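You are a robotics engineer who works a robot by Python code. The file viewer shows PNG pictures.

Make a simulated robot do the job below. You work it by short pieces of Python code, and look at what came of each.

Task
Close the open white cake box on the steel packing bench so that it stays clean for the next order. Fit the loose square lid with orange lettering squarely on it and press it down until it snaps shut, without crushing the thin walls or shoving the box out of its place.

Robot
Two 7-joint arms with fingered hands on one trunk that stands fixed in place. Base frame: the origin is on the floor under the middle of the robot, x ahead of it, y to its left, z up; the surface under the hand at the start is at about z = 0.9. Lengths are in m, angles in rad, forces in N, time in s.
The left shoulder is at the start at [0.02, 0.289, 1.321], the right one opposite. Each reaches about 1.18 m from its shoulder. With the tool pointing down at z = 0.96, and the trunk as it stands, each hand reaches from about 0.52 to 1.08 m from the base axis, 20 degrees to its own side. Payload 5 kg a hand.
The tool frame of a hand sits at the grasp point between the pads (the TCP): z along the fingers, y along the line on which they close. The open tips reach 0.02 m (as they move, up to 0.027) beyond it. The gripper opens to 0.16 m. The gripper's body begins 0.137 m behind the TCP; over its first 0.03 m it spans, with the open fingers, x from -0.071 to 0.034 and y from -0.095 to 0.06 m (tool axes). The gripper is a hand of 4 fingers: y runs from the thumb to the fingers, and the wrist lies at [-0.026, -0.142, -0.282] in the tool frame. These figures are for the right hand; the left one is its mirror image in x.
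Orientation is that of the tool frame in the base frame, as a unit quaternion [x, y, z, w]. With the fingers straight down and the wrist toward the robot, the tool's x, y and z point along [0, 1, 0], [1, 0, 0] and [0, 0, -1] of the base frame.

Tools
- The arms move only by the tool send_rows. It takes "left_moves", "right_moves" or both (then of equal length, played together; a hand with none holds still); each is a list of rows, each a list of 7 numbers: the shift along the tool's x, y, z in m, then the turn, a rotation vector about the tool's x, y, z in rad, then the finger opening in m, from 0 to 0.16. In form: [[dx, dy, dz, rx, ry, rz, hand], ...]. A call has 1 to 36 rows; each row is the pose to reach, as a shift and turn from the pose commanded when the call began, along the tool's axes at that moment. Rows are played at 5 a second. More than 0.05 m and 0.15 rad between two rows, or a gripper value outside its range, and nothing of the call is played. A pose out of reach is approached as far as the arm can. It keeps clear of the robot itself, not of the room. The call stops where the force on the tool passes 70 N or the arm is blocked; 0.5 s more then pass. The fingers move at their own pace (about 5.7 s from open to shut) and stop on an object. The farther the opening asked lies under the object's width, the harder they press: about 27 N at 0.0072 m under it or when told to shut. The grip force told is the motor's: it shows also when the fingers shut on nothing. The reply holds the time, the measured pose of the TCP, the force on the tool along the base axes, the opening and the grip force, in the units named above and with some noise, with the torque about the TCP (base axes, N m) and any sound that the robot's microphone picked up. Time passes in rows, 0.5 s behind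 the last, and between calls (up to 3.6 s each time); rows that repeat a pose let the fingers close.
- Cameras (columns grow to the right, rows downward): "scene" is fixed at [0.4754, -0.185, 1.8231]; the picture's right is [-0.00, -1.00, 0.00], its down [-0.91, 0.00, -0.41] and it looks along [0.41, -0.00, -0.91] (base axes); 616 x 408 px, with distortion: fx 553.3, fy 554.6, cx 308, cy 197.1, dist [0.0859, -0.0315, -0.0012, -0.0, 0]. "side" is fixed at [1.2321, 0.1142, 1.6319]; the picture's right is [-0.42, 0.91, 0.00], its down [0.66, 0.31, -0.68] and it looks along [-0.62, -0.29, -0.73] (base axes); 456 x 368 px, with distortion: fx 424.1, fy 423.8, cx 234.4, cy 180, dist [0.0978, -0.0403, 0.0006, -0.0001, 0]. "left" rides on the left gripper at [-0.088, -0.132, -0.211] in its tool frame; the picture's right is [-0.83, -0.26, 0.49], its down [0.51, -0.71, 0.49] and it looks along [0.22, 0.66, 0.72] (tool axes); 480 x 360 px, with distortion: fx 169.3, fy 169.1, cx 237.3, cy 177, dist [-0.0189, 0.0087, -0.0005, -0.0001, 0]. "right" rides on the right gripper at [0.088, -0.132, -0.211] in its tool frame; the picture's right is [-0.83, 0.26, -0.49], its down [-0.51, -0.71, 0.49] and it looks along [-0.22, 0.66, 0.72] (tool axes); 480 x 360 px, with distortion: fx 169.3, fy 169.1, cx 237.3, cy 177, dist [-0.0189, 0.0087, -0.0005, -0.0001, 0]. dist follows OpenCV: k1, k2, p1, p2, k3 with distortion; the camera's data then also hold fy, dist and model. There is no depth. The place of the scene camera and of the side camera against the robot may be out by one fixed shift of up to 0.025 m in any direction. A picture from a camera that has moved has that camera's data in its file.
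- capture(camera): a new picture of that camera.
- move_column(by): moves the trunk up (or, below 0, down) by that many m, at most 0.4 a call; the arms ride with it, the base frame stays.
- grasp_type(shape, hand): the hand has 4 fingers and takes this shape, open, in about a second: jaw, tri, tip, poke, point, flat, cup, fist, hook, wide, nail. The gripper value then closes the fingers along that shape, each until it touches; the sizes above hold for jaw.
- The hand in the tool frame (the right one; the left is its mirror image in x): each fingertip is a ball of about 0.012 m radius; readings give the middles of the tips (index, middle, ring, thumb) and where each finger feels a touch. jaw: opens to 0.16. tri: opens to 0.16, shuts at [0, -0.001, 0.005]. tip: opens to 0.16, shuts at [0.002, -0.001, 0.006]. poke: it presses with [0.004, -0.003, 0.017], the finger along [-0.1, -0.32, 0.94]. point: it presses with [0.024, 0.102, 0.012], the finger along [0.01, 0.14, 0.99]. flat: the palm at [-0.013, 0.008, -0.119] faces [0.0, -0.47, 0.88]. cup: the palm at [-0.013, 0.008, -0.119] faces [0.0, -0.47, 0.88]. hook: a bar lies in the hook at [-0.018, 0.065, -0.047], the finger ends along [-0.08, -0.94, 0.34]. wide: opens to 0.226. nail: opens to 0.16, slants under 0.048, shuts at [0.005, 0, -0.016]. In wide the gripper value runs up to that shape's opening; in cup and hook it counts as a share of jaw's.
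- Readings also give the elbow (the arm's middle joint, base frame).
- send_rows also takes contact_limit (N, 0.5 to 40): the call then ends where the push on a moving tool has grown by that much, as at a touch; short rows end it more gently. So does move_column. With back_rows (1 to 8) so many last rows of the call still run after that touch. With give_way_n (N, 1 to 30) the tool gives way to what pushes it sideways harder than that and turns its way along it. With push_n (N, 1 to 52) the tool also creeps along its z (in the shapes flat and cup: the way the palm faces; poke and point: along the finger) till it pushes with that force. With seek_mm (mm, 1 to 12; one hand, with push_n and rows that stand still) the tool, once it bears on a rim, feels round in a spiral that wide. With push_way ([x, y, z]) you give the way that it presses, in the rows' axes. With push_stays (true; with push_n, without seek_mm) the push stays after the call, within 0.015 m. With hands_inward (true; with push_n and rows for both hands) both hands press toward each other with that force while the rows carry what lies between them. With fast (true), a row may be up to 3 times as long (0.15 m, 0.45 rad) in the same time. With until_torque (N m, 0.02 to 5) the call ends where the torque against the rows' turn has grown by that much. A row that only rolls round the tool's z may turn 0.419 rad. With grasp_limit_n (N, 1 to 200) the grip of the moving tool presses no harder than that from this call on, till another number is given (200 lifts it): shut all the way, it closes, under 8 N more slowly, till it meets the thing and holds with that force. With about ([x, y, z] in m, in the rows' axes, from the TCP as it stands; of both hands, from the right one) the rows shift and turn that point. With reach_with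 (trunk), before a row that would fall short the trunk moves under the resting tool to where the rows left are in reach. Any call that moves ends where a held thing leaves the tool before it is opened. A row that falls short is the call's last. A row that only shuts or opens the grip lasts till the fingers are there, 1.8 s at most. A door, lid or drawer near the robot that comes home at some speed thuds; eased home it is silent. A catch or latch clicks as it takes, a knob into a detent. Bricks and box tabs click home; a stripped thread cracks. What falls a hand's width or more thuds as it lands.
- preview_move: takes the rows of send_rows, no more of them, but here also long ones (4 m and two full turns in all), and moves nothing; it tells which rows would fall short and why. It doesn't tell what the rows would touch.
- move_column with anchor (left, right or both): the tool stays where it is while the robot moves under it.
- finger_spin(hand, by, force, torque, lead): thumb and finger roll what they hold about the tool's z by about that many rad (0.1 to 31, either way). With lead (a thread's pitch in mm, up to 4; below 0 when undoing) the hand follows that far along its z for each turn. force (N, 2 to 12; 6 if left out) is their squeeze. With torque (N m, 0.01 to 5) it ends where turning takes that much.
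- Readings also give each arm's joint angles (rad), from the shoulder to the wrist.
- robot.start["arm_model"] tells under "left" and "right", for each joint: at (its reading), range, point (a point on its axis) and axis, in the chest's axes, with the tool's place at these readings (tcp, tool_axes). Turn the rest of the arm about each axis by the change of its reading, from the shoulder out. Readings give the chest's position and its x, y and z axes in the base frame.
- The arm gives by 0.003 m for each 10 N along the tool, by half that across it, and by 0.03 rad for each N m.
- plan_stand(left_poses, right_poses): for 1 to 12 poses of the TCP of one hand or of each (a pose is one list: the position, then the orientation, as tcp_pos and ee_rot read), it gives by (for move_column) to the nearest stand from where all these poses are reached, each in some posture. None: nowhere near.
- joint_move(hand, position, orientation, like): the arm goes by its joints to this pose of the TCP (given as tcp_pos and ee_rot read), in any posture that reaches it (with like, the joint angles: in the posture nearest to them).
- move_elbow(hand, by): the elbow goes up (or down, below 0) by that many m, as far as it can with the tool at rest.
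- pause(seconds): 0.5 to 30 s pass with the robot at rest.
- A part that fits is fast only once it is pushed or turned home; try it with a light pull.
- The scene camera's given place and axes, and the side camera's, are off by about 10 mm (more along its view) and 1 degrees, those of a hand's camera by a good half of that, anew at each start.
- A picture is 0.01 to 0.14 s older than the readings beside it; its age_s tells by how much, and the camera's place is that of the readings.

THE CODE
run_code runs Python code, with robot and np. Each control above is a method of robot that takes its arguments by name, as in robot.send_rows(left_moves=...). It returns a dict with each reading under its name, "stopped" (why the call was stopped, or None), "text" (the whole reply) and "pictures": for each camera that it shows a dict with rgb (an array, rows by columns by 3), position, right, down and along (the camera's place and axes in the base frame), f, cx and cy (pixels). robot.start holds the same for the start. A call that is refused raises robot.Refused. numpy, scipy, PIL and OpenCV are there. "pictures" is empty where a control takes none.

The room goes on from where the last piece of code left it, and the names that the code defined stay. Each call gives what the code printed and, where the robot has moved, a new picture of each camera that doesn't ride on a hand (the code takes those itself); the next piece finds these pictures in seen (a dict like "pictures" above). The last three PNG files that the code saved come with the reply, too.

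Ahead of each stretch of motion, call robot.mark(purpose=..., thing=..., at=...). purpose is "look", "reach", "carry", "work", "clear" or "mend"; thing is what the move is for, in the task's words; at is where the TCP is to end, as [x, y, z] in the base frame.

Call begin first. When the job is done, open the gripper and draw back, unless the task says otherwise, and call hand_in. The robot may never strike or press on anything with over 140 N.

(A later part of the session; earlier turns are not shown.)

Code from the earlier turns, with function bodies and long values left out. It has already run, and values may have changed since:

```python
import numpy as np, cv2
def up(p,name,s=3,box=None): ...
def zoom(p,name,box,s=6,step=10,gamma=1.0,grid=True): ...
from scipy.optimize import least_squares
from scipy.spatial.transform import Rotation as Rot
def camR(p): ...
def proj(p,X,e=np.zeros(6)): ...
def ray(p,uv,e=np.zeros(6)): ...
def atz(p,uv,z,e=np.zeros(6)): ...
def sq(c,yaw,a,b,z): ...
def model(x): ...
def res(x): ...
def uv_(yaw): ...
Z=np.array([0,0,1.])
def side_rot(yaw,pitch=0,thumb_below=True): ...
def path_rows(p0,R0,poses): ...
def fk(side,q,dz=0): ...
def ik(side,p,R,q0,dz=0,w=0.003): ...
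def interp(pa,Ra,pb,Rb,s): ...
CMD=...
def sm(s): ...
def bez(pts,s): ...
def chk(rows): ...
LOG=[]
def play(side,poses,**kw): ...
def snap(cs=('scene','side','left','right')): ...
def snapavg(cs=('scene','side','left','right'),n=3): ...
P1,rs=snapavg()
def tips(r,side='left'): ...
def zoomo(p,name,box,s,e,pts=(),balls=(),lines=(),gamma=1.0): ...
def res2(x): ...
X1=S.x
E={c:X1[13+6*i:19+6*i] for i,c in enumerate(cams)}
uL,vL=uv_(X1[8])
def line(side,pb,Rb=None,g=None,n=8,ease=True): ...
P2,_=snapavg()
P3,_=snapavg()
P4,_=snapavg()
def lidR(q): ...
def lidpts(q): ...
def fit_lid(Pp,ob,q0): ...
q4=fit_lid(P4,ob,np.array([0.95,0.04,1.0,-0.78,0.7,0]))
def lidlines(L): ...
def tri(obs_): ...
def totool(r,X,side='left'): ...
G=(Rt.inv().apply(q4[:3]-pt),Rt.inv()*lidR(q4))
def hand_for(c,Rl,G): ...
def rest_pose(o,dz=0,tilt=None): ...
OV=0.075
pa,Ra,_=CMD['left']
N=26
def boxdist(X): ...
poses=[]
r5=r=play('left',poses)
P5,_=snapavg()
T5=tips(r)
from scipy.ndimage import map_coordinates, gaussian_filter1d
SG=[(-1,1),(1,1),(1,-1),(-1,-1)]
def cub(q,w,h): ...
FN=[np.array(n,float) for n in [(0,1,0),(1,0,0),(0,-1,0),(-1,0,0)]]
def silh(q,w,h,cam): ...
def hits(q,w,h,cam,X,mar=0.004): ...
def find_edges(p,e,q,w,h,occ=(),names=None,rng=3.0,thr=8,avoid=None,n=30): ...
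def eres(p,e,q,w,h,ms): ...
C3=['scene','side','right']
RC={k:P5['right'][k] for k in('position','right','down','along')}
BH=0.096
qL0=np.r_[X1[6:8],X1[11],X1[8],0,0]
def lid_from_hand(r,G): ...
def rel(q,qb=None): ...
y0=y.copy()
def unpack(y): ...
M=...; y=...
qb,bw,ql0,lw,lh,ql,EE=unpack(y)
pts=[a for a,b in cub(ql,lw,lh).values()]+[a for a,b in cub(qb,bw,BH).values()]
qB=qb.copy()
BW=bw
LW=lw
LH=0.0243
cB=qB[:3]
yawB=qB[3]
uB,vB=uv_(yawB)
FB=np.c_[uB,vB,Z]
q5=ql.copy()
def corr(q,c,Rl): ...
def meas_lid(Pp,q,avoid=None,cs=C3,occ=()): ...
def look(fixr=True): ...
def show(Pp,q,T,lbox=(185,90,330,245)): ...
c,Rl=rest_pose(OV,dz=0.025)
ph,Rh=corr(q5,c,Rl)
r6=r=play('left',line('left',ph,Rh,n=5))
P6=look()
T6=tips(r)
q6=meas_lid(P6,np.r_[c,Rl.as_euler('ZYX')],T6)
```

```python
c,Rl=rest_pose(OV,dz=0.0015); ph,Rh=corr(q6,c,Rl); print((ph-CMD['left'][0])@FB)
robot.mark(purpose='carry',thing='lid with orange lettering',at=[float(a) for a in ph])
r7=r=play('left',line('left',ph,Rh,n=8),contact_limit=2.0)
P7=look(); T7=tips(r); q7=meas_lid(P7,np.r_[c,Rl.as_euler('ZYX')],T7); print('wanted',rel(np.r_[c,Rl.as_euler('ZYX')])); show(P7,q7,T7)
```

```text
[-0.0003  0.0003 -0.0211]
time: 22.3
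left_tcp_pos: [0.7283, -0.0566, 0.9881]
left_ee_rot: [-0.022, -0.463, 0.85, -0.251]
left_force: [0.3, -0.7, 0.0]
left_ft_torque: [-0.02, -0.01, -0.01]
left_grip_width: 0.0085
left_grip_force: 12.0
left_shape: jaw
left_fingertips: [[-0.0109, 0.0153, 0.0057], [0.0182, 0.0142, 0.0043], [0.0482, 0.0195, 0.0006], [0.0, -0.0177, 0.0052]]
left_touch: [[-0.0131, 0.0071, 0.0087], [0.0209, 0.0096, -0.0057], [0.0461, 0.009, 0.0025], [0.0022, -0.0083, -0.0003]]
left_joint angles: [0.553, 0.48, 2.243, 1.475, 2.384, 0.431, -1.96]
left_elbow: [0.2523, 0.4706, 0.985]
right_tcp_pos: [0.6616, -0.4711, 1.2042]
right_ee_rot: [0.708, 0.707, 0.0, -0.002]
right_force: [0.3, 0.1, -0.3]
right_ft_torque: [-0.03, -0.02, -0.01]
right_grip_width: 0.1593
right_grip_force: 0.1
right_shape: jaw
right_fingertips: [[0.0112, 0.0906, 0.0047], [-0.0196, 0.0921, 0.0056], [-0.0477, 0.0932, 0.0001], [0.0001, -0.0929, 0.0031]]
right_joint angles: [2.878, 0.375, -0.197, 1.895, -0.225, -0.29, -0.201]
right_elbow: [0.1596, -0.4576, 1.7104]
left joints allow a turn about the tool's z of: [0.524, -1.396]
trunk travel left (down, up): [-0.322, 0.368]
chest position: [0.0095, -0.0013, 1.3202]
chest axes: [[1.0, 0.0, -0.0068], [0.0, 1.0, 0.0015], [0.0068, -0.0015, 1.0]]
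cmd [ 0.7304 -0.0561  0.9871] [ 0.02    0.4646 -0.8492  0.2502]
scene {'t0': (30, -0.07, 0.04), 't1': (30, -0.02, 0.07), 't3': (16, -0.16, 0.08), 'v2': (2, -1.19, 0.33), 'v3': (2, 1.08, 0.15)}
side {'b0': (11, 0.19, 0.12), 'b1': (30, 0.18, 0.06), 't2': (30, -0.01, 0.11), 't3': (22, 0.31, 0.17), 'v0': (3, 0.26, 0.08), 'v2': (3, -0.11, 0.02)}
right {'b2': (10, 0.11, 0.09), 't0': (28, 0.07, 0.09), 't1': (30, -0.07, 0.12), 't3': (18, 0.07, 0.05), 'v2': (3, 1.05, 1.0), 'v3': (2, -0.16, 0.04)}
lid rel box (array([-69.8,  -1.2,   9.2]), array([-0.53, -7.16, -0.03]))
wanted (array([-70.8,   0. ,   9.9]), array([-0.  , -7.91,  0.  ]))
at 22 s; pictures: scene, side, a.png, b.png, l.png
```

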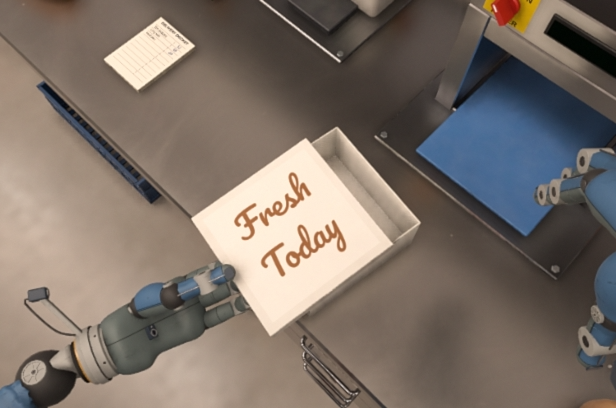

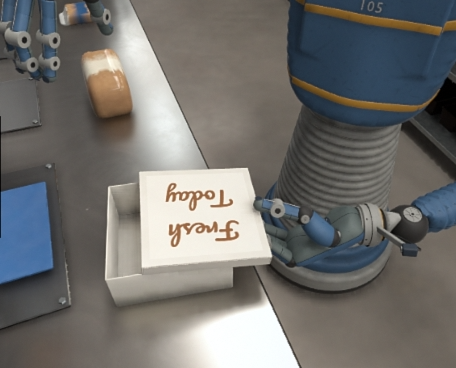

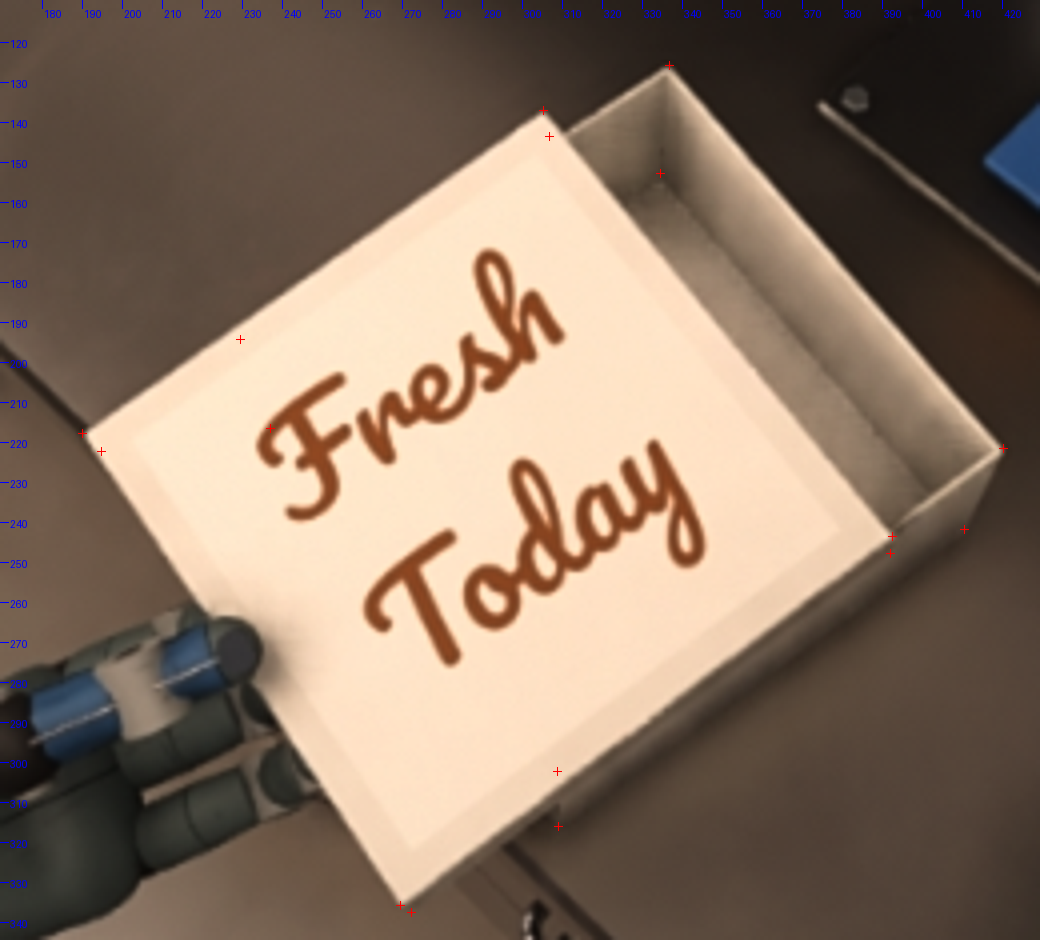

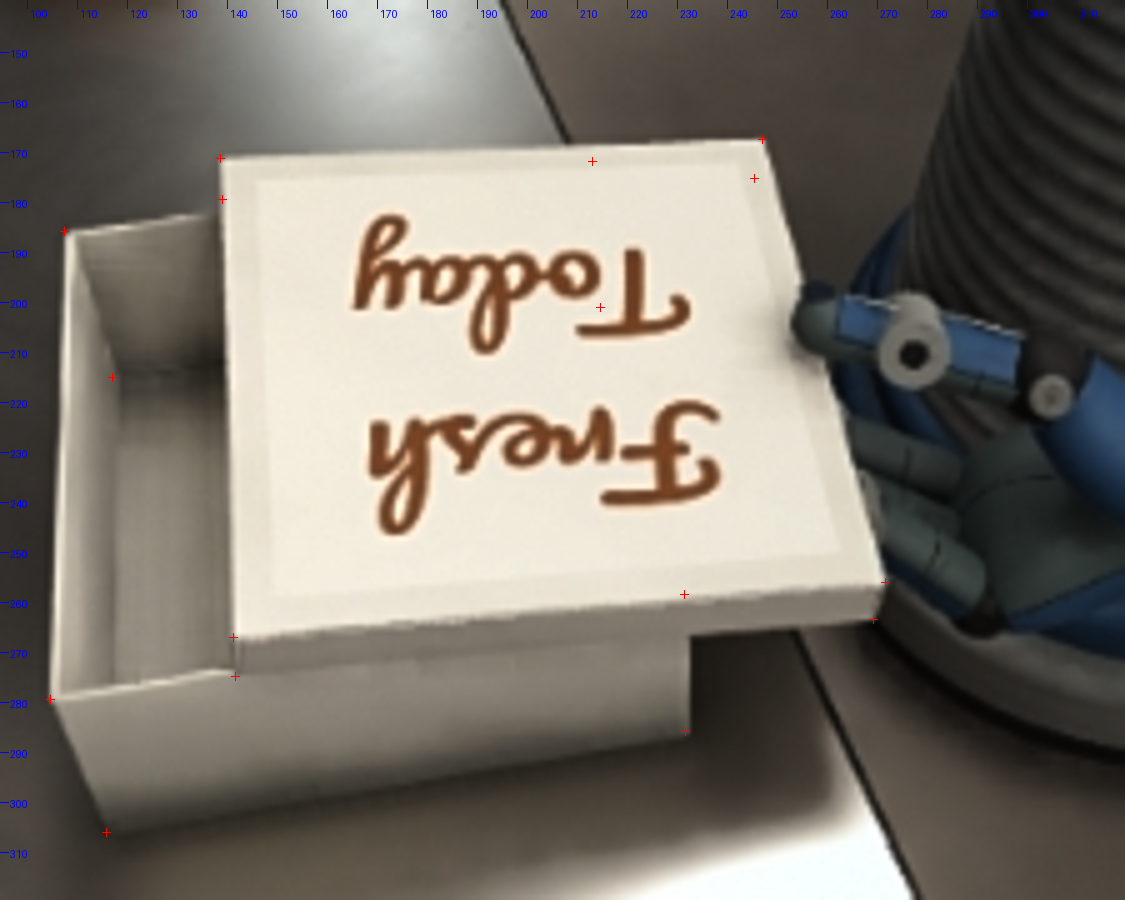

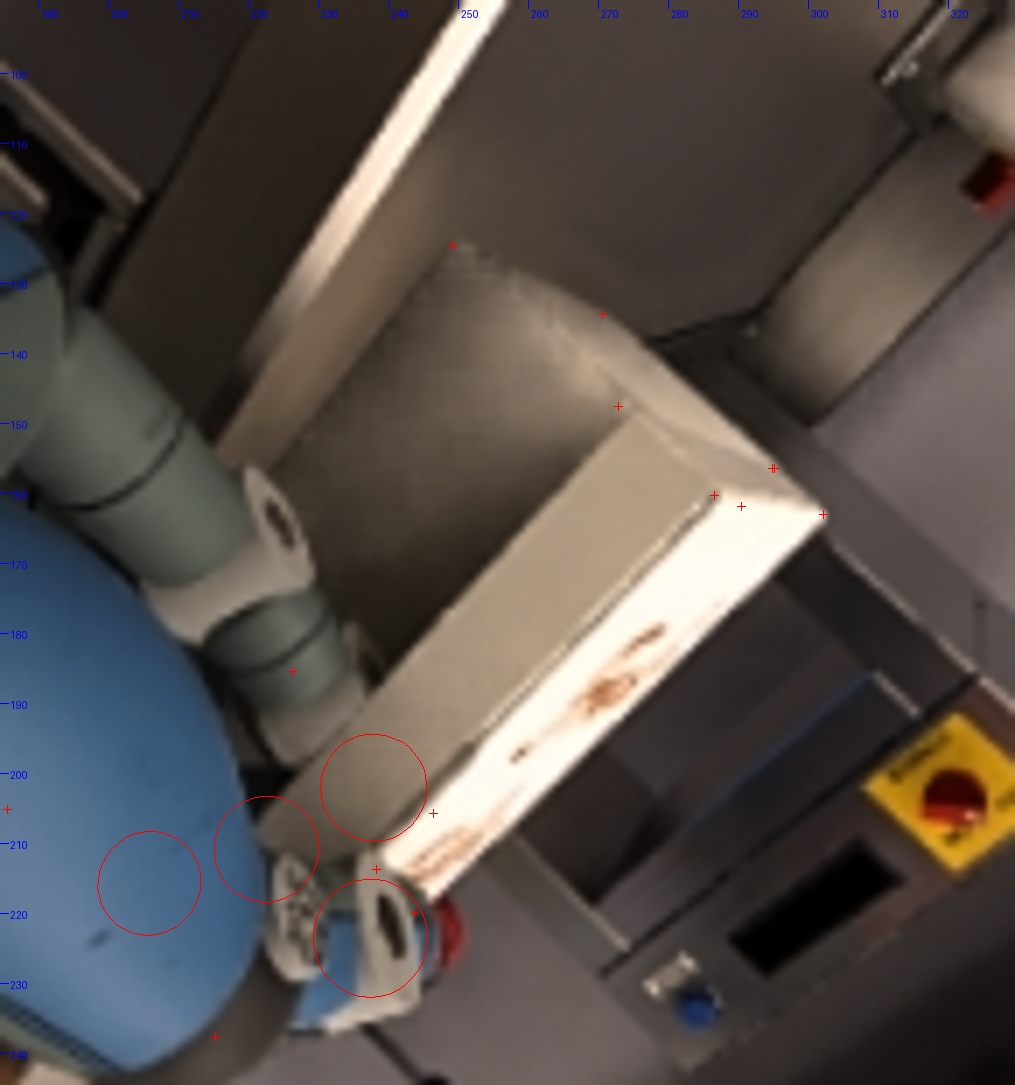

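```python
from scipy.optimize import brentq
from scipy.interpolate import PchipInterpolator
FM=[(-0.011,(0.047,-0.113),(0.060,0.042,0.028),0.006),(0.019,(0.05,-0.105),(0.066,0.044,0.030),0.006),(0.048,(0.047,-0.113),(0.060,0.042,0.028),0.0)]
def fingers(g):
    out=[]
    for x_,mcp,l,tz in FM:
        tip=np.array([g/2+0.0125,tz]); d=tip-mcp
        ch=lambda t:np.array([l[0]+l[1]*np.cos(t)+l[2]*np.cos(1.7*t),l[1]*np.sin(t)+l[2]*np.sin(1.7*t)])
        t=brentq(lambda t:np.linalg.norm(ch(t))-np.linalg.norm(d),0,1.8); a=np.arctan2(d[0],d[1])+np.arctan2(ch(t)[1],ch(t)[0])
        J=[np.array(mcp)]
        for li,ai in zip(l,(a,a-t,a-1.7*t)): J.append(J[-1]+li*np.array([np.sin(ai),np.cos(ai)]))
        for (A,B),(ra,rb) in zip(zip(J[:-1],J[1:]),((.017,.016),(.016,.014),(.0135,.012))):
            out+=[[x_,*(A+(B-A)*s),ra+(rb-ra)*s] for s in np.linspace(0,1,8)]
    A=np.array([-g/2-0.0135,0.0045]); B=A+[-0.014,-0.033]
    out+=[[0,*(A+(B-A)*s),0.013+0.003*s] for s in np.linspace(0,1,6)]
    return np.array(out)
print(fingers(0.042)[[7,15,23,31,39,47,55,63]])
def sdbox(Y,lo,hi):
    d=np.maximum(lo-Y,Y-hi); return np.linalg.norm(np.maximum(d,0),axis=1)+np.minimum(d.max(1),0)
def clear(p,R,g,q):
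    Fg=fingers(g); W=p+R.apply(Fg[:,:3]); Y=lidR(q).inv().apply(W-q[:3])
    dl=np.minimum(sdbox(Y,np.array([-LW/2,-LW/2,-LH]),np.array([-LW/2+0.003,LW/2,0])),sdbox(Y,np.array([-LW/2,-LW/2,-0.003]),np.array([LW/2,LW/2,0])))-Fg[:,3]
    db=boxdist(W)-Fg[:,3]
    dt=sdbox(np.c_[(W[:,0]-W[:,1]-0.814)/2**.5,W[:,2]],np.array([0,0]),np.array([1,0.9]))-Fg[:,3]
    return np.round(np.array([dl[:-6].min(),dl[-6:].min(),db.min(),dt.min()])*1000,1)
pm=np.array(r7['left_tcp_pos']); pc,Rc,_=CMD['left']; off=pc-pm
Rpush=side_rot(yawB,np.radians(-8),False)
GO=0.046; mid=np.array([0.004,GO/2+0.0125,0.006])
def lid2w(q,v): return q[:3]+lidR(q).apply(np.array(v)-[LW/2,0,0])
def w2lid(q,X): return lidR(q).inv().apply(X-q[:3])+[LW/2,0,0]
p1=pm-0.004*uB
m1=w2lid(q7,p1+Rc.apply(mid)); print('mid tip after opening',m1)
key=np.array([m1,[0.019,m1[1]*.6,-0.043],[-0.012,0,-0.046],[-0.028,0,-0.030],[-0.024,0,-0.014]])
sp=PchipInterpolator([0,0.27,0.58,0.8,1],key)
op=[(pm+(p1-pm)*s,Rc,0.01+(GO-0.01)*s) for s in np.linspace(0,1,7)[1:]]
wd=[]
for t in np.linspace(0,1,15)[1:]:
    R=interp(pm,Rc,pm,Rpush,sm(t/0.9))[1]; wd.append((lid2w(q7,sp(t))-R.apply(mid),R,GO))
print('fingers-lid, thumb-lid, box, bench')
print(clear(pm,Rc,0.006,q7))
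for p,R,g in op+wd: print(p,round(g,3),clear(p,R,g,q7))
rows=path_rows(pc,Rc,[(p+off,R,g) for p,R,g in op+wd+[(wd[-1][0]+0.085*uB,Rpush,GO)]]); print(chk(rows[:-1])); print(robot.preview_move(left_moves=rows)['text'])
```

```text
[[-0.011   0.064  -0.0555  0.016 ]
 [-0.011   0.0517 -0.0153  0.014 ]
 [-0.011   0.0335  0.006   0.012 ]
 [ 0.019   0.0802 -0.0463  0.016 ]
 [ 0.019   0.0605 -0.007   0.014 ]
 [ 0.019   0.0335  0.006   0.012 ]
 [ 0.048   0.0695 -0.0574  0.016 ]
 [ 0.048   0.0549 -0.018   0.014 ]]
mid tip after opening [ 0.0229  0.0031 -0.0321]
fingers-lid, thumb-lid, box, bench
[-7.1 -1.2 35.2 -1. ]
[ 0.7279 -0.0561  0.9881] 0.016 [-2.7  3.6 33.1 -2.9]
[ 0.7275 -0.0555  0.9881] 0.022 [-0.1  6.7 32.3 -3.4]
[ 0.7271 -0.055   0.9881] 0.028 [ 2.5  9.9 31.4 -4.2]
[ 0.7268 -0.0544  0.9881] 0.034 [ 4.6 13.1 30.7 -4.9]
[ 0.7264 -0.0539  0.9881] 0.04 [ 6.5 16.4 30.  -5.3]
[ 0.726  -0.0533  0.9881] 0.046 [ 8.5 19.8 29.3 -6.4]
[ 0.7259 -0.0538  0.9846] 0.046 [10.6 16.6 29.4 -6.8]
[ 0.7257 -0.0541  0.9818] 0.046 [12.2 14.2 30.7 -6.4]
[ 0.7254 -0.0543  0.98  ] 0.046 [12.6 12.6 32.8 -4.6]
[ 0.725  -0.0542  0.9794] 0.046 [12.2 12.1 35.8 -1.3]
[ 0.7227 -0.0516  0.9789] 0.046 [ 9.7 13.2 41.1  4.3]
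[ 0.719  -0.0467  0.9782] 0.046 [ 7.5 15.7 49.3 11.6]
[ 0.7149 -0.0411  0.9775] 0.046 [ 8.2 19.1 58.4 19.8]
[ 0.7117 -0.0363  0.9772] 0.046 [11.1 22.  66.3 28. ]
[ 0.7091 -0.0318  0.9793] 0.046 [13.6 26.  73.5 36.3]
[ 0.7061 -0.0269  0.985 ] 0.046 [15.4 32.9 80.9 46. ]
[ 0.7045 -0.024   0.9915] 0.046 [16.6 38.9 85.5 53.3]
[ 0.7046 -0.0238  0.9972] 0.046 [15.8 42.6 86.4 57. ]
[ 0.7048 -0.0241  1.003 ] 0.046 [14.8 46.9 86.1 59.9]
[ 0.7061 -0.0259  1.0092] 0.046 [11.9 50.8 84.  61.7]
(np.float64(0.008061159680652527), 0.07185091810686858)
every row is in reach
left fingertips at the last pose, as now bent (base frame): [[0.769, -0.094, 0.995], [0.744, -0.11, 0.996], [0.718, -0.124, 0.99], [0.757, -0.096, 1.028]]
at 22 s; pictures: scene, side
```

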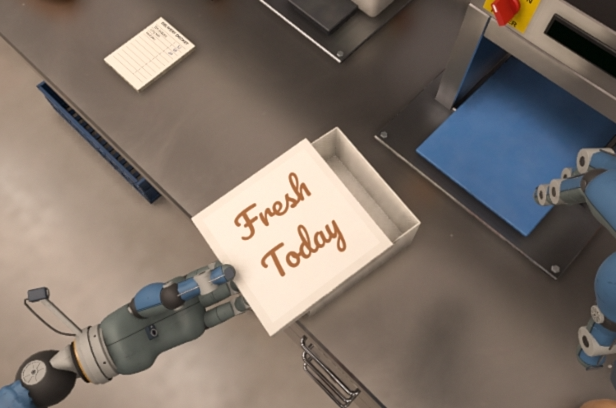

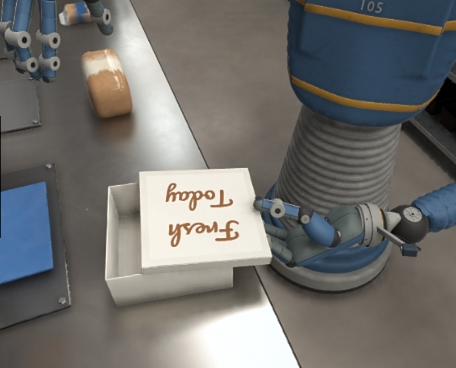

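```python
tk=[0,2,4,6,9,12,15,18]
gk=[0.02,0.03,0.04,GO,GO,GO,GO,GO]
rk=[0,0.12,0.3,0.5,0.78,0.95,1,1]
pk=[pm,pm-0.001*uB,pm-0.001*uB-0.002*Z,pm-0.001*uB-0.007*Z]
for kk,rr in zip([[0.010,0,-0.046],[-0.016,0,-0.044],[-0.027,0,-0.027],[-0.024,0,-0.014]],rk[4:]):
    pk.append(lid2w(q7,kk)-interp(pm,Rc,pm,Rpush,rr)[1].apply(mid))
spp,spg,spr=PchipInterpolator(tk,np.array(pk)),PchipInterpolator(tk,gk),PchipInterpolator(tk,rk)
wd=[(spp(t),interp(pm,Rc,pm,Rpush,float(spr(t)))[1],float(spg(t))) for t in range(19)]
for p,R,g in wd: print(p,round(g,3),clear(p,R,g,q7))
```

```text
[ 0.7283 -0.0566  0.9881] 0.02 [-0.6  5.2 31.4 -4.4]
[ 0.7279 -0.056   0.9881] 0.025 [ 1.1  7.9 32.1 -2.5]
[ 0.7277 -0.0558  0.9881] 0.03 [ 2.9 10.6 32.8 -0.5]
[ 0.7277 -0.0558  0.9875] 0.035 [ 5.5 12.7 33.9  1.1]
[ 0.7277 -0.0558  0.9861] 0.04 [ 7.7 13.8 35.5  2.6]
[ 0.7277 -0.0558  0.9833] 0.044 [10.6 13.3 36.2  3.4]
[ 0.7277 -0.0558  0.9811] 0.046 [12.2 12.3 37.5  4.2]
[ 0.7273 -0.0556  0.9808] 0.046 [11.8 12.2 39.7  6.7]
[ 0.7262 -0.0552  0.9806] 0.046 [11.1 12.2 42.5  9.7]
[ 0.7247 -0.0545  0.9805] 0.046 [10.4 12.4 45.5 12.4]
[ 0.7213 -0.0501  0.9804] 0.046 [ 9.  13.3 52.4 18.4]
[ 0.7163 -0.0419  0.9803] 0.046 [ 9.5 17.  63.3 28.4]
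[ 0.712  -0.035   0.9802] 0.046 [13.2 21.6 72.1 36.8]
[ 0.709  -0.0303  0.9832] 0.046 [14.9 27.3 78.1 43.6]
[ 0.7064 -0.0264  0.9898] 0.046 [15.2 35.  83.2 50.9]
[ 0.7053 -0.0248  0.996 ] 0.046 [15.  40.8 85.3 55.6]
[ 0.7053 -0.0248  1.0007] 0.046 [14.2 44.4 85.3 57.9]
[ 0.7055 -0.0251  1.0051] 0.046 [13.3 47.8 84.9 60. ]
[ 0.7061 -0.0259  1.0092] 0.046 [11.9 50.8 84.  61.7]
at 22 s; pictures: none, as the robot has not moved
```

```python
wd[0]=(wd[0][0],wd[0][1],0.018)
robot.mark(purpose='clear',thing='lid with orange lettering',at=[float(a) for a in wd[-1][0]])
r8=r=play('left',[(p+off,R,g) for p,R,g in wd])
P8=look(); T8=tips(r); q8=meas_lid(P8,q7,T8); show(P8,q8,T8,(185,120,345,275))
print('tips in lid',w2lid(q8,T8))
```

```text
time: 27.3
left_tcp_pos: [0.7057, -0.0242, 1.0087]
left_ee_rot: [0.196, -0.626, 0.72, -0.228]
left_force: [-0.6, 0.3, 0.3]
left_ft_torque: [0.03, 0.02, 0.04]
left_grip_width: 0.0471
left_grip_force: 0.1
left_shape: jaw
left_fingertips: [[-0.0102, 0.0349, 0.0059], [0.0181, 0.0349, 0.0061], [0.0492, 0.0359, 0.0], [0.0003, -0.036, 0.0037]]
left_joint angles: [1.792, 0.562, 0.766, 1.974, 2.641, -0.396, -0.937]
left_elbow: [0.4073, 0.5063, 1.3819]
right_tcp_pos: [0.6617, -0.4711, 1.204]
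right_ee_rot: [0.708, 0.707, 0.0, -0.002]
right_force: [-0.6, 0.9, 0.9]
right_ft_torque: [0.02, 0.01, -0.01]
right_grip_width: 0.1593
right_grip_force: 0.1
right_shape: jaw
right_fingertips: [[0.0112, 0.0906, 0.0047], [-0.0196, 0.0921, 0.0056], [-0.0477, 0.0932, 0.0001], [0.0001, -0.0929, 0.0031]]
right_joint angles: [2.88, 0.375, -0.199, 1.895, -0.225, -0.29, -0.201]
right_elbow: [0.1605, -0.4604, 1.7108]
left joints allow a turn about the tool's z of: [2.967, -2.618]
trunk travel left (down, up): [-0.322, 0.368]
chest position: [0.0099, -0.0013, 1.3204]
chest axes: [[1.0, 0.0, -0.0071], [0.0, 1.0, 0.0014], [0.0071, -0.0014, 1.0]]
cmd [ 0.7082 -0.0254  1.0083] [-0.1985  0.6253 -0.7193  0.2283]
scene {'t0': (30, -0.19, 0.05), 't1': (30, -0.04, 0.08), 't3': (30, -0.28, 0.12), 'v2': (1, -1.28, 0.0)}
side {'b0': (9, 0.29, 0.11), 'b1': (30, -0.02, 0.2), 't2': (30, -0.05, 0.09), 't3': (25, 0.22, 0.1), 'v0': (3, 0.29, 0.04), 'v2': (3, 0.09, 0.03)}
right {'b2': (13, -0.04, 0.1), 't0': (27, 0.22, 0.11), 't1': (30, -0.02, 0.12), 't3': (22, 0.07, 0.07), 'v3': (2, -0.01, 0.03)}
lid rel box (array([-69.9,  -0.2,   7.1]), array([-1.02, -8.36,  0.19]))
tips in lid [[-0.0259  0.0128 -0.0087]
 [-0.0253 -0.0155 -0.0088]
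 [-0.031  -0.0467 -0.0098]
 [-0.0275  0.0021  0.0621]]
at 27 s; pictures: scene, side, a.png, b.png, l.png
```

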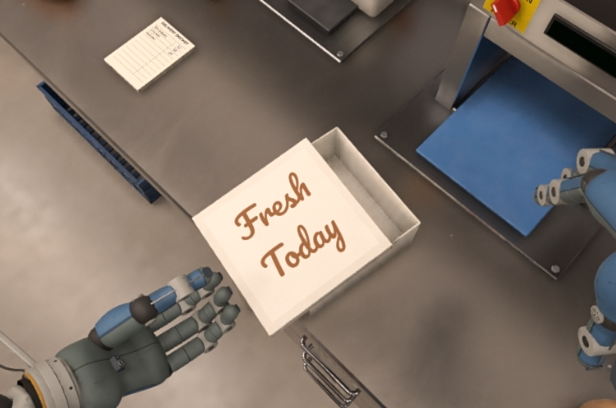

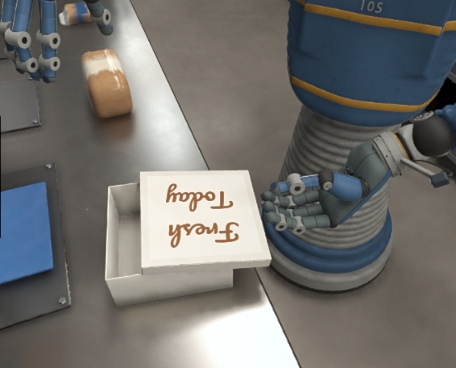

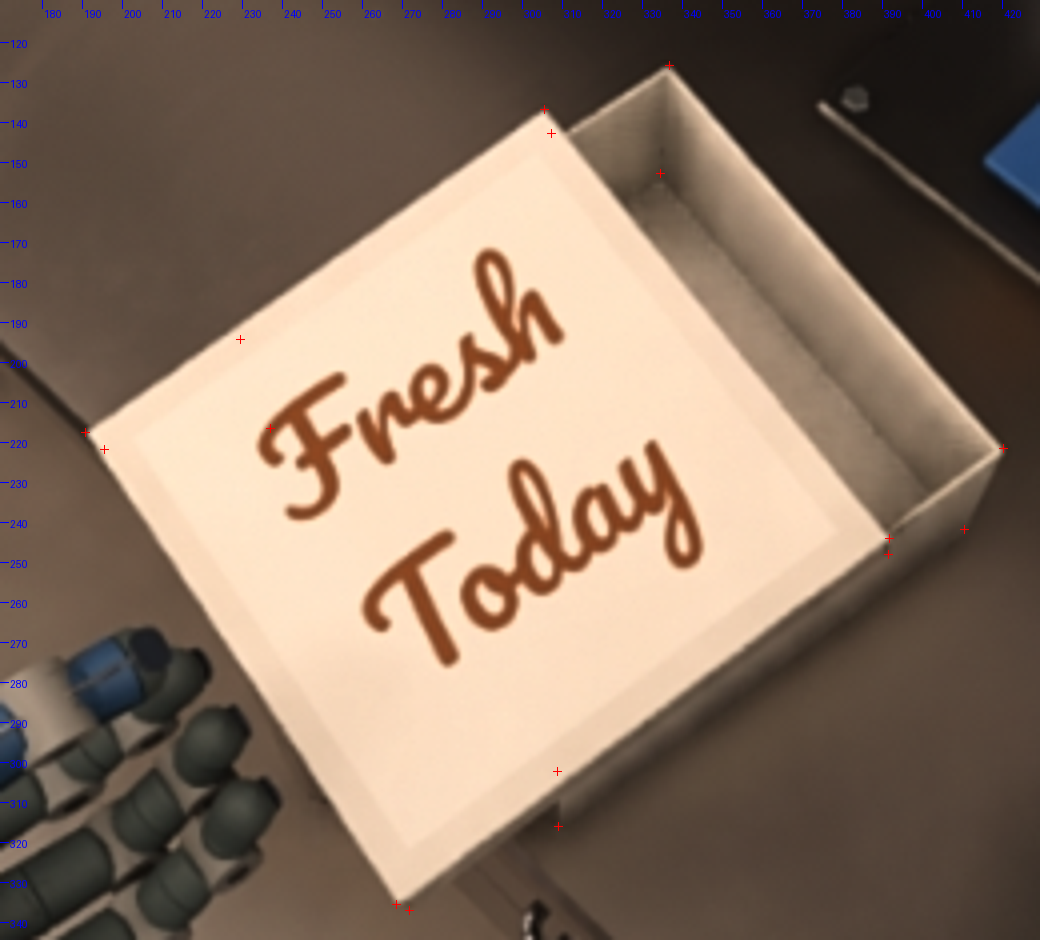

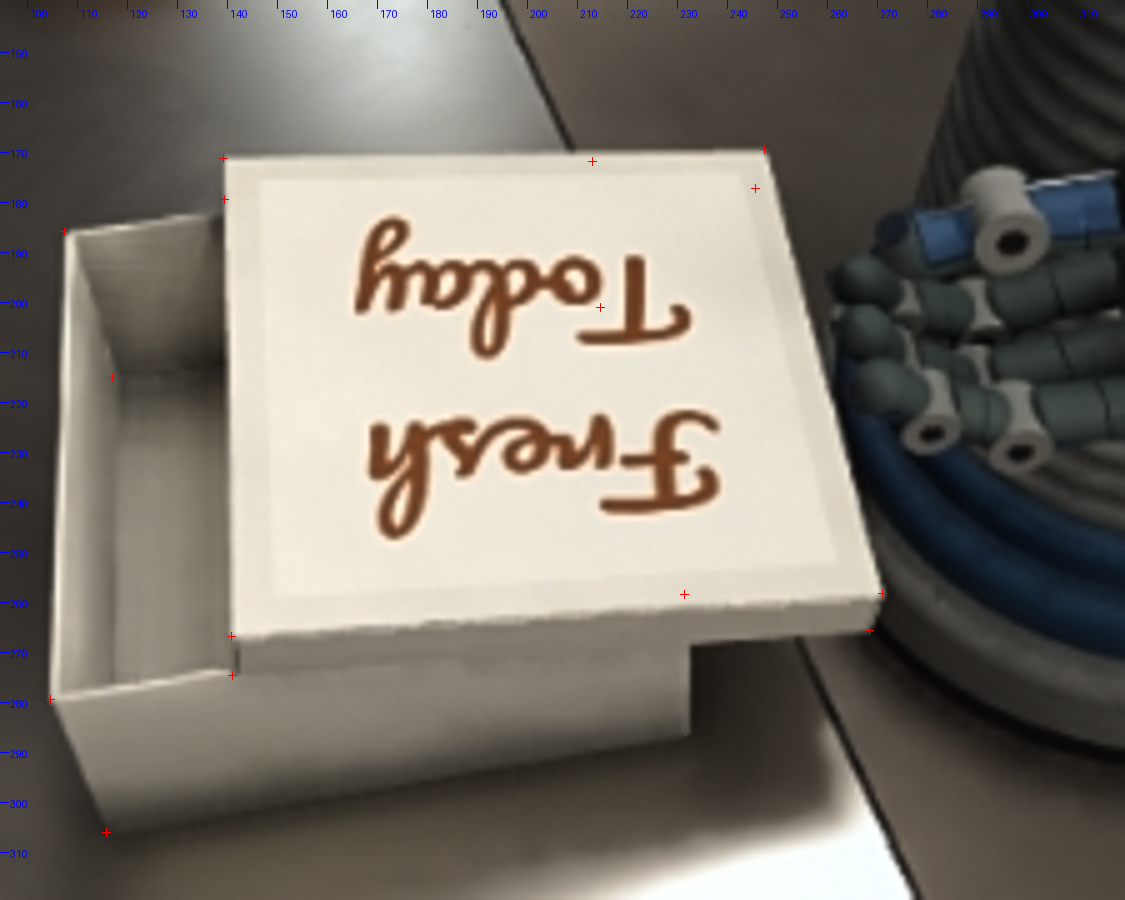

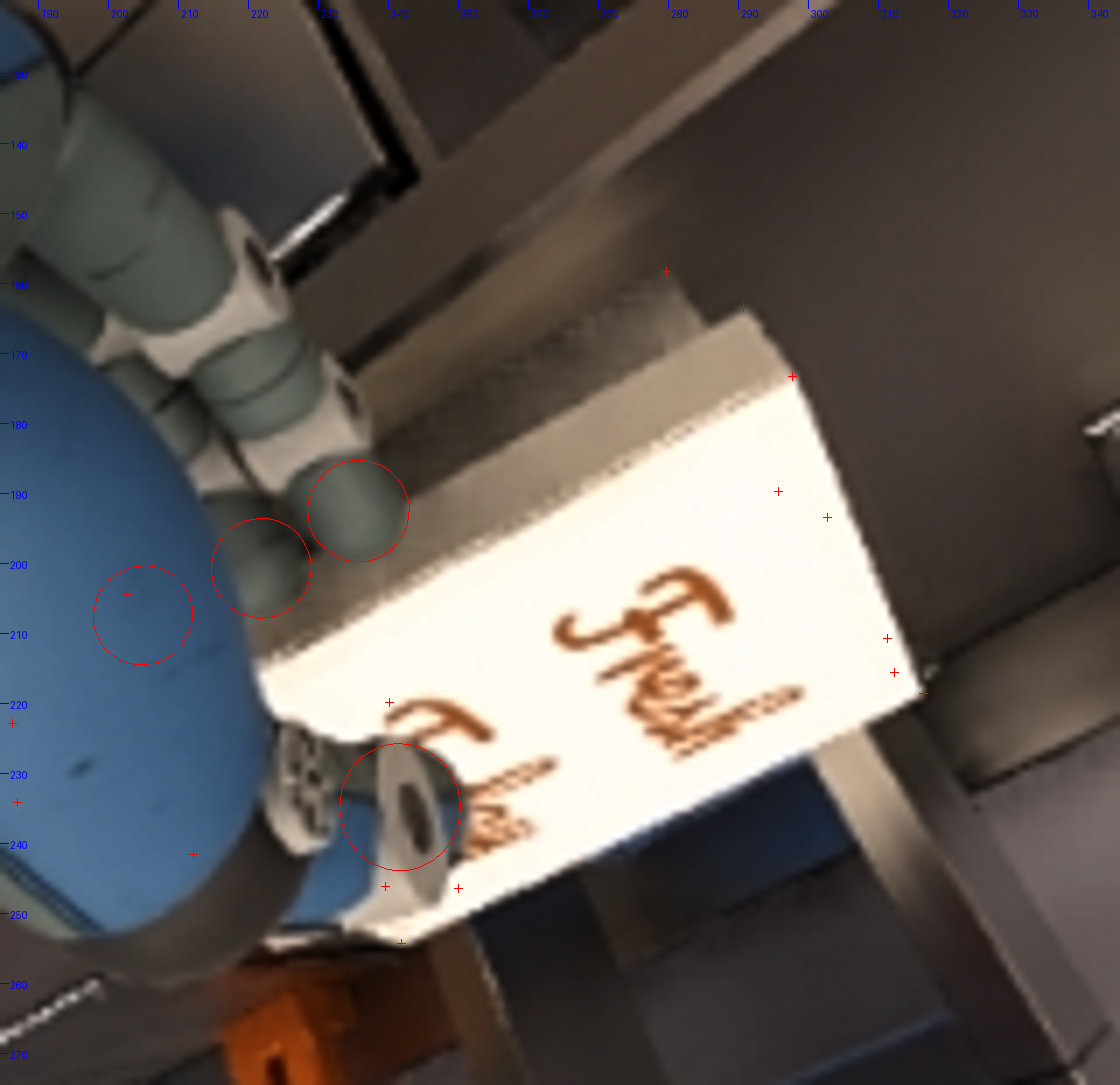

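```python
pc,Rc,g=CMD['left']
zf=PchipInterpolator([0,0.011,0.044,0.069,0.08],[0,-0.002,0.0035,0.0065,0.0075])
N=16; ss=[0.068*(0.5*i/N+0.5*sm(i/N)) for i in range(1,N+1)]
poses=[(pc+s*uB+float(zf(s))*Z,Rc,g) for s in ss]
robot.mark(purpose='work',thing='lid with orange lettering',at=[float(a) for a in pc+0.078*uB+0.007*Z])
r9=r=play('left',poses,contact_limit=3.0)
P9=look(); T9=tips(r); c,Rl=rest_pose(0.015)
q9=meas_lid(P9,np.r_[c,Rl.as_euler('ZYX')],T9); show(P9,q9,T9,(185,120,345,275))
print('tips in lid',w2lid(q9,T9))
```

```text
time: 31.2
left_tcp_pos: [0.745, -0.0799, 1.0154]
left_ee_rot: [0.196, -0.625, 0.72, -0.228]
left_force: [1.2, 0.5, 0.0]
left_ft_torque: [0.02, 0.02, 0.01]
left_grip_width: 0.0471
left_grip_force: 0.1
left_shape: jaw
left_fingertips: [[-0.0102, 0.0349, 0.0059], [0.0181, 0.0349, 0.0061], [0.0492, 0.0359, 0.0], [0.0003, -0.036, 0.0037]]
left_joint angles: [1.843, 0.368, 0.717, 1.841, 2.587, -0.408, -0.71]
left_elbow: [0.4365, 0.4292, 1.411]
right_tcp_pos: [0.6616, -0.4711, 1.2042]
right_ee_rot: [0.708, 0.707, 0.0, -0.002]
right_force: [0.0, -0.5, 0.1]
right_ft_torque: [-0.02, -0.02, 0.03]
right_grip_width: 0.1593
right_grip_force: 0.1
right_shape: jaw
right_fingertips: [[0.0112, 0.0906, 0.0047], [-0.0196, 0.0921, 0.0056], [-0.0477, 0.0932, 0.0001], [0.0001, -0.0929, 0.0031]]
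right_joint angles: [2.882, 0.374, -0.199, 1.897, -0.225, -0.288, -0.201]
right_elbow: [0.161, -0.4583, 1.7149]
left joints allow a turn about the tool's z of: [0.524, -2.618]
trunk travel left (down, up): [-0.322, 0.368]
chest position: [0.0094, -0.0032, 1.3194]
chest axes: [[1.0, 0.0, -0.0073], [0.0, 1.0, 0.0019], [0.0073, -0.0019, 1.0]]
cmd [ 0.7474 -0.081   1.0147] [-0.1985  0.6253 -0.7193  0.2283]
scene {'b2': (30, -0.41, 0.15), 'b3': (18, -0.03, 0.12), 't0': (30, -1.17, 0.09), 't1': (30, 0.05, 0.26), 'v0': (3, -0.08, 0.07), 'v2': (3, 0.8, 0.13)}
side {'t1': (30, 0.06, 0.2), 't2': (30, -0.0, 0.11), 't3': (16, 0.19, 0.36), 'v0': (3, -0.44, 0.07), 'v1': (3, 0.4, 0.02)}
right {'t0': (30, 0.16, 0.11), 't1': (30, -0.04, 0.11), 't3': (12, 0.48, 0.45), 'v2': (3, 0.61, 0.26), 'v3': (3, 0.04, 0.82)}
lid rel box (array([-10.6,   3.3,  11.7]), array([-1.13, -6.12, -1.62]))
tips in lid [[-0.0162  0.0096 -0.0128]
 [-0.0156 -0.0187 -0.0137]
 [-0.0212 -0.0499 -0.0159]
 [-0.0208 -0.0033  0.0576]]
at 31 s; pictures: scene, side, a.png, b.png, l.png
```

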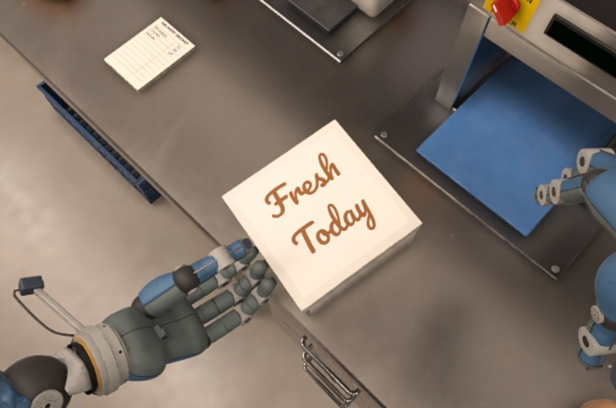

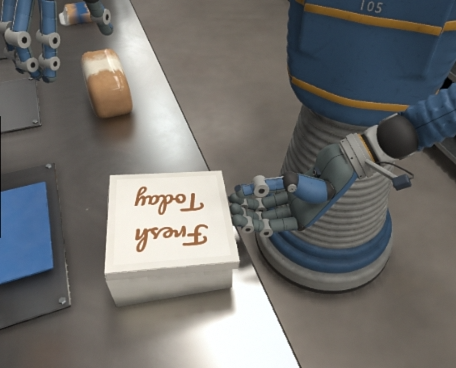

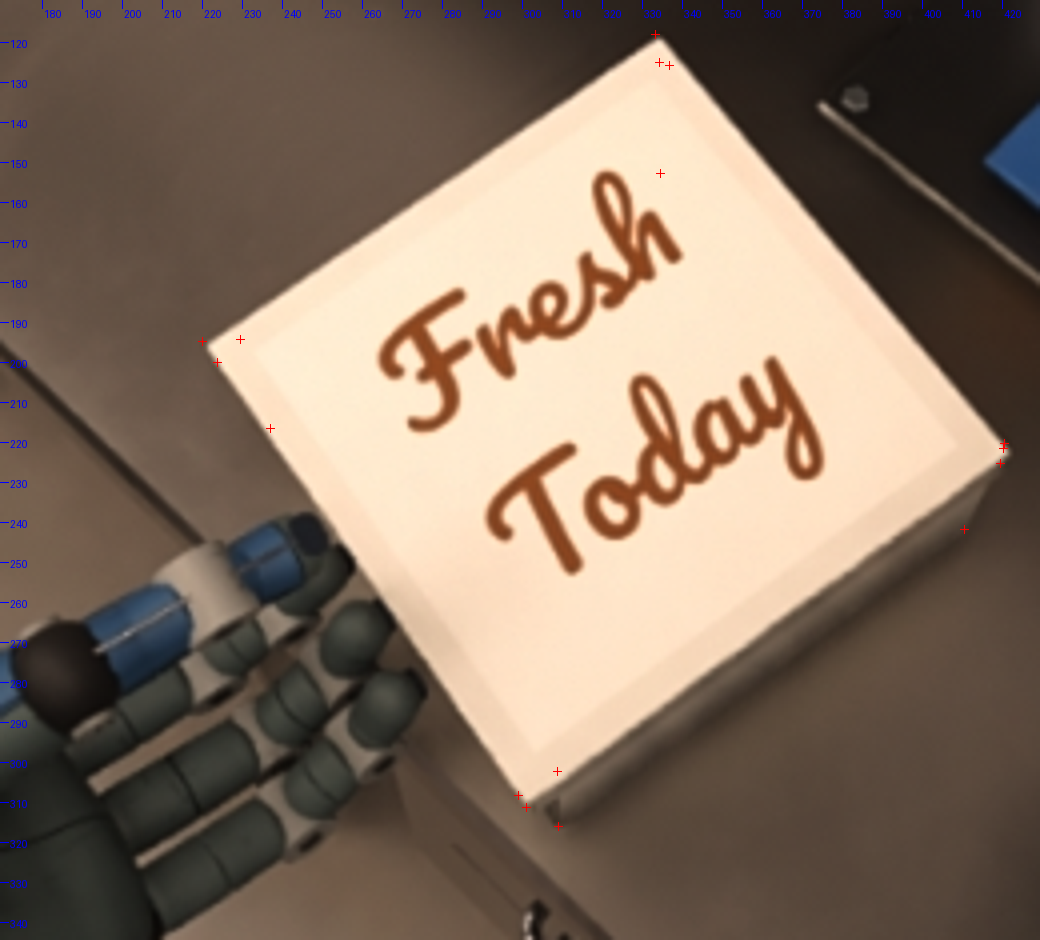

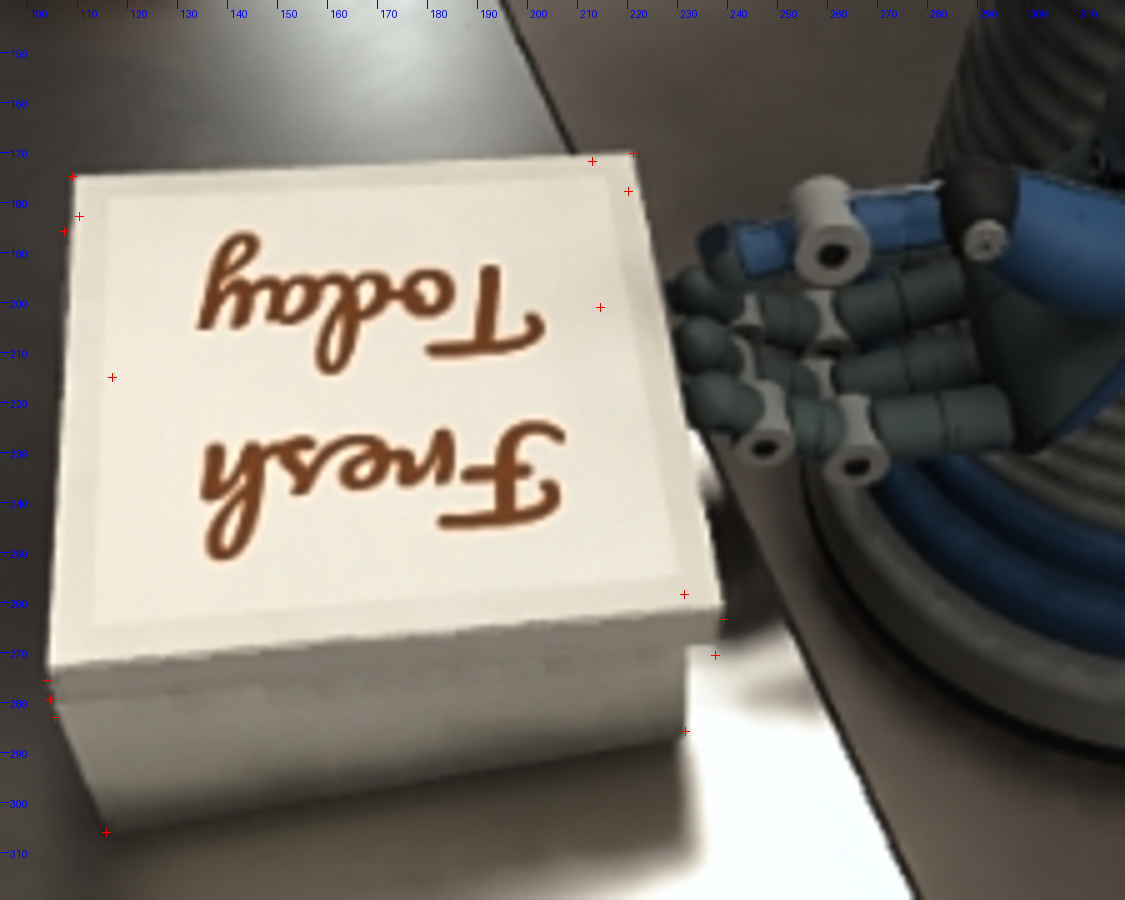

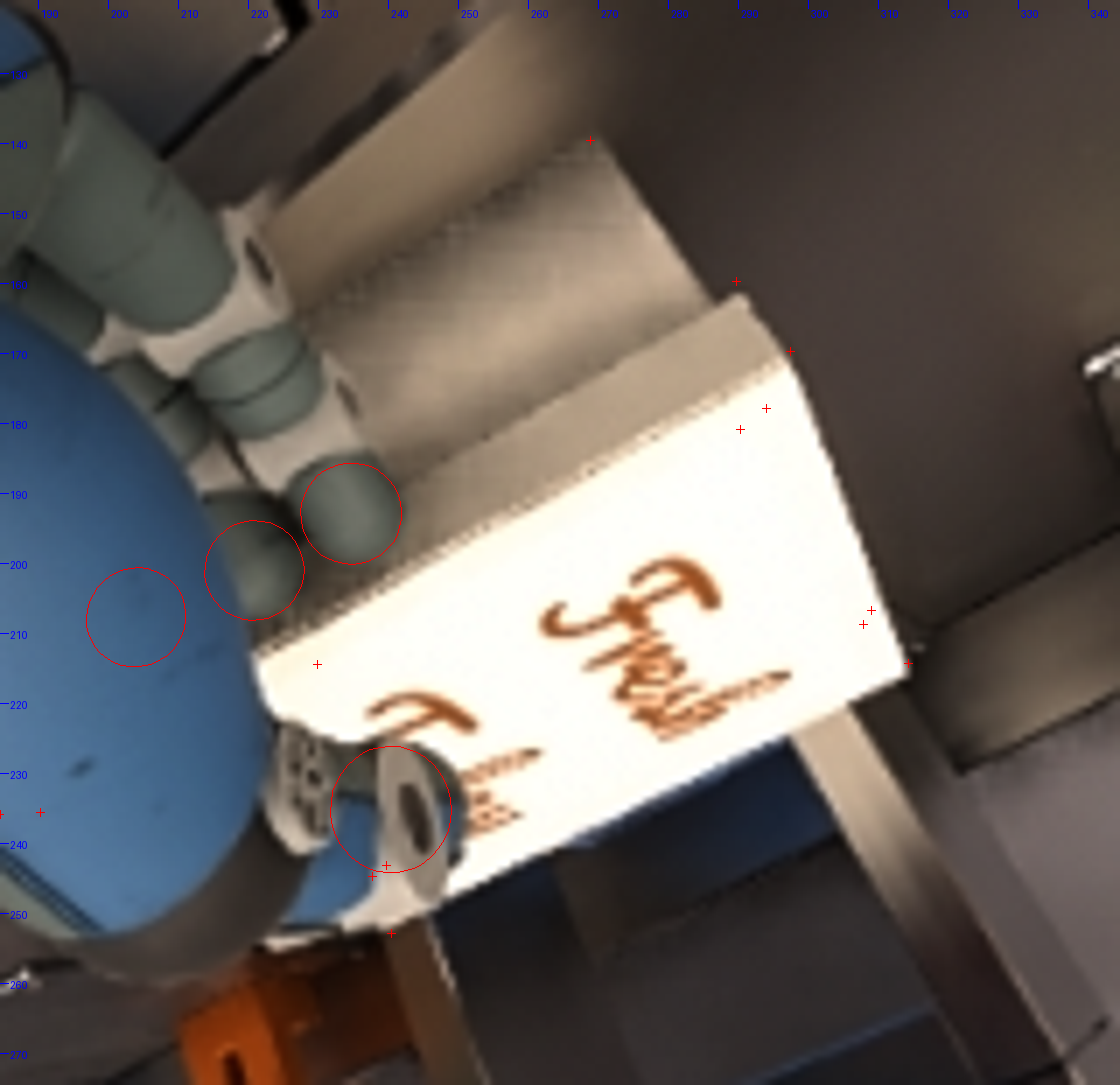

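```python
NM={'scene':['t0','t1','t2'],'side':['t0','t1','t2','t3'],'right':['t0','t1','t2','t3']}
def meas_top(Pp,q,avoid=None,cs=C3):
    for rng in (3,2,1.5):
        M={c:find_edges(Pp[c],E[c],q,LW,LH,rng=rng,avoid=avoid,names=NM[c],thr=6) for c in cs}
        q=least_squares(lambda q:np.concatenate([eres(Pp[c],E[c],q,LW,LH,M[c]) for c in cs])/0.3,q,loss='soft_l1',x_scale=0.001).x
    for c in cs:
        rr=eres(Pp[c],E[c],q,LW,LH,M[c]); ks=np.array([m_[0] for m_ in M[c]])
        print(c,{str(k):(int((ks==k).sum()),round(float(np.median(rr[ks==k])),2),round(float(np.std(rr[ks==k])),2)) for k in sorted(set(ks))})
    print('lid rel box',rel(q)); 
    ed=cub(q,LW,LH); print('skirt corners (mm)',[((ed[f'b{i}'][0]-cB)@FB*1000).round(1).tolist() for i in range(4)])
    return q
q9=meas_top(P9,q9,T9); print('tips in lid',w2lid(q9,T9))
_=meas_top(P8,q8,T8)
```

```text
scene {'t0': (30, 0.01, 0.05), 't1': (30, 0.1, 0.03), 't2': (30, 0.13, 0.12)}
side {'t0': (30, 0.27, 0.17), 't1': (30, 0.1, 0.13), 't2': (30, 0.06, 0.11), 't3': (15, 0.34, 0.11)}
right {'t0': (30, 0.14, 0.09), 't1': (30, -0.0, 0.06), 't2': (30, 0.12, 0.16), 't3': (14, 0.11, 0.13)}
lid rel box (array([-10.7,  -0.5,  11.3]), array([-1.06, -6.23,  0.19]))
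skirt corners (mm) [[-119.8, 116.2, -24.9], [108.0, 112.0, -0.0], [103.8, -117.1, -0.8], [-124.0, -112.9, -25.6]]
tips in lid [[-0.0162  0.013  -0.0125]
 [-0.0156 -0.0153 -0.0125]
 [-0.0212 -0.0465 -0.0138]
 [-0.0206  0.0024  0.0583]]
scene {'t0': (30, -0.04, 0.05), 't1': (30, 0.09, 0.08), 't2': (30, 0.1, 0.1)}
side {'t0': (30, 0.45, 0.29), 't1': (30, 0.03, 0.07), 't2': (30, 0.04, 0.11), 't3': (25, 0.21, 0.1)}
right {'t0': (27, 0.34, 0.11), 't1': (30, 0.03, 0.12), 't2': (30, 0.2, 0.16), 't3': (22, 0.08, 0.06)}
lid rel box (array([-69.9,  -0.4,   6.7]), array([-1.  , -8.32,  0.24]))
skirt corners (mm) [[-177.8, 116.2, -33.4], [48.9, 112.3, -0.3], [45.0, -116.9, -1.2], [-181.7, -112.9, -34.4]]
at 31 s; pictures: none, as the robot has not moved
```

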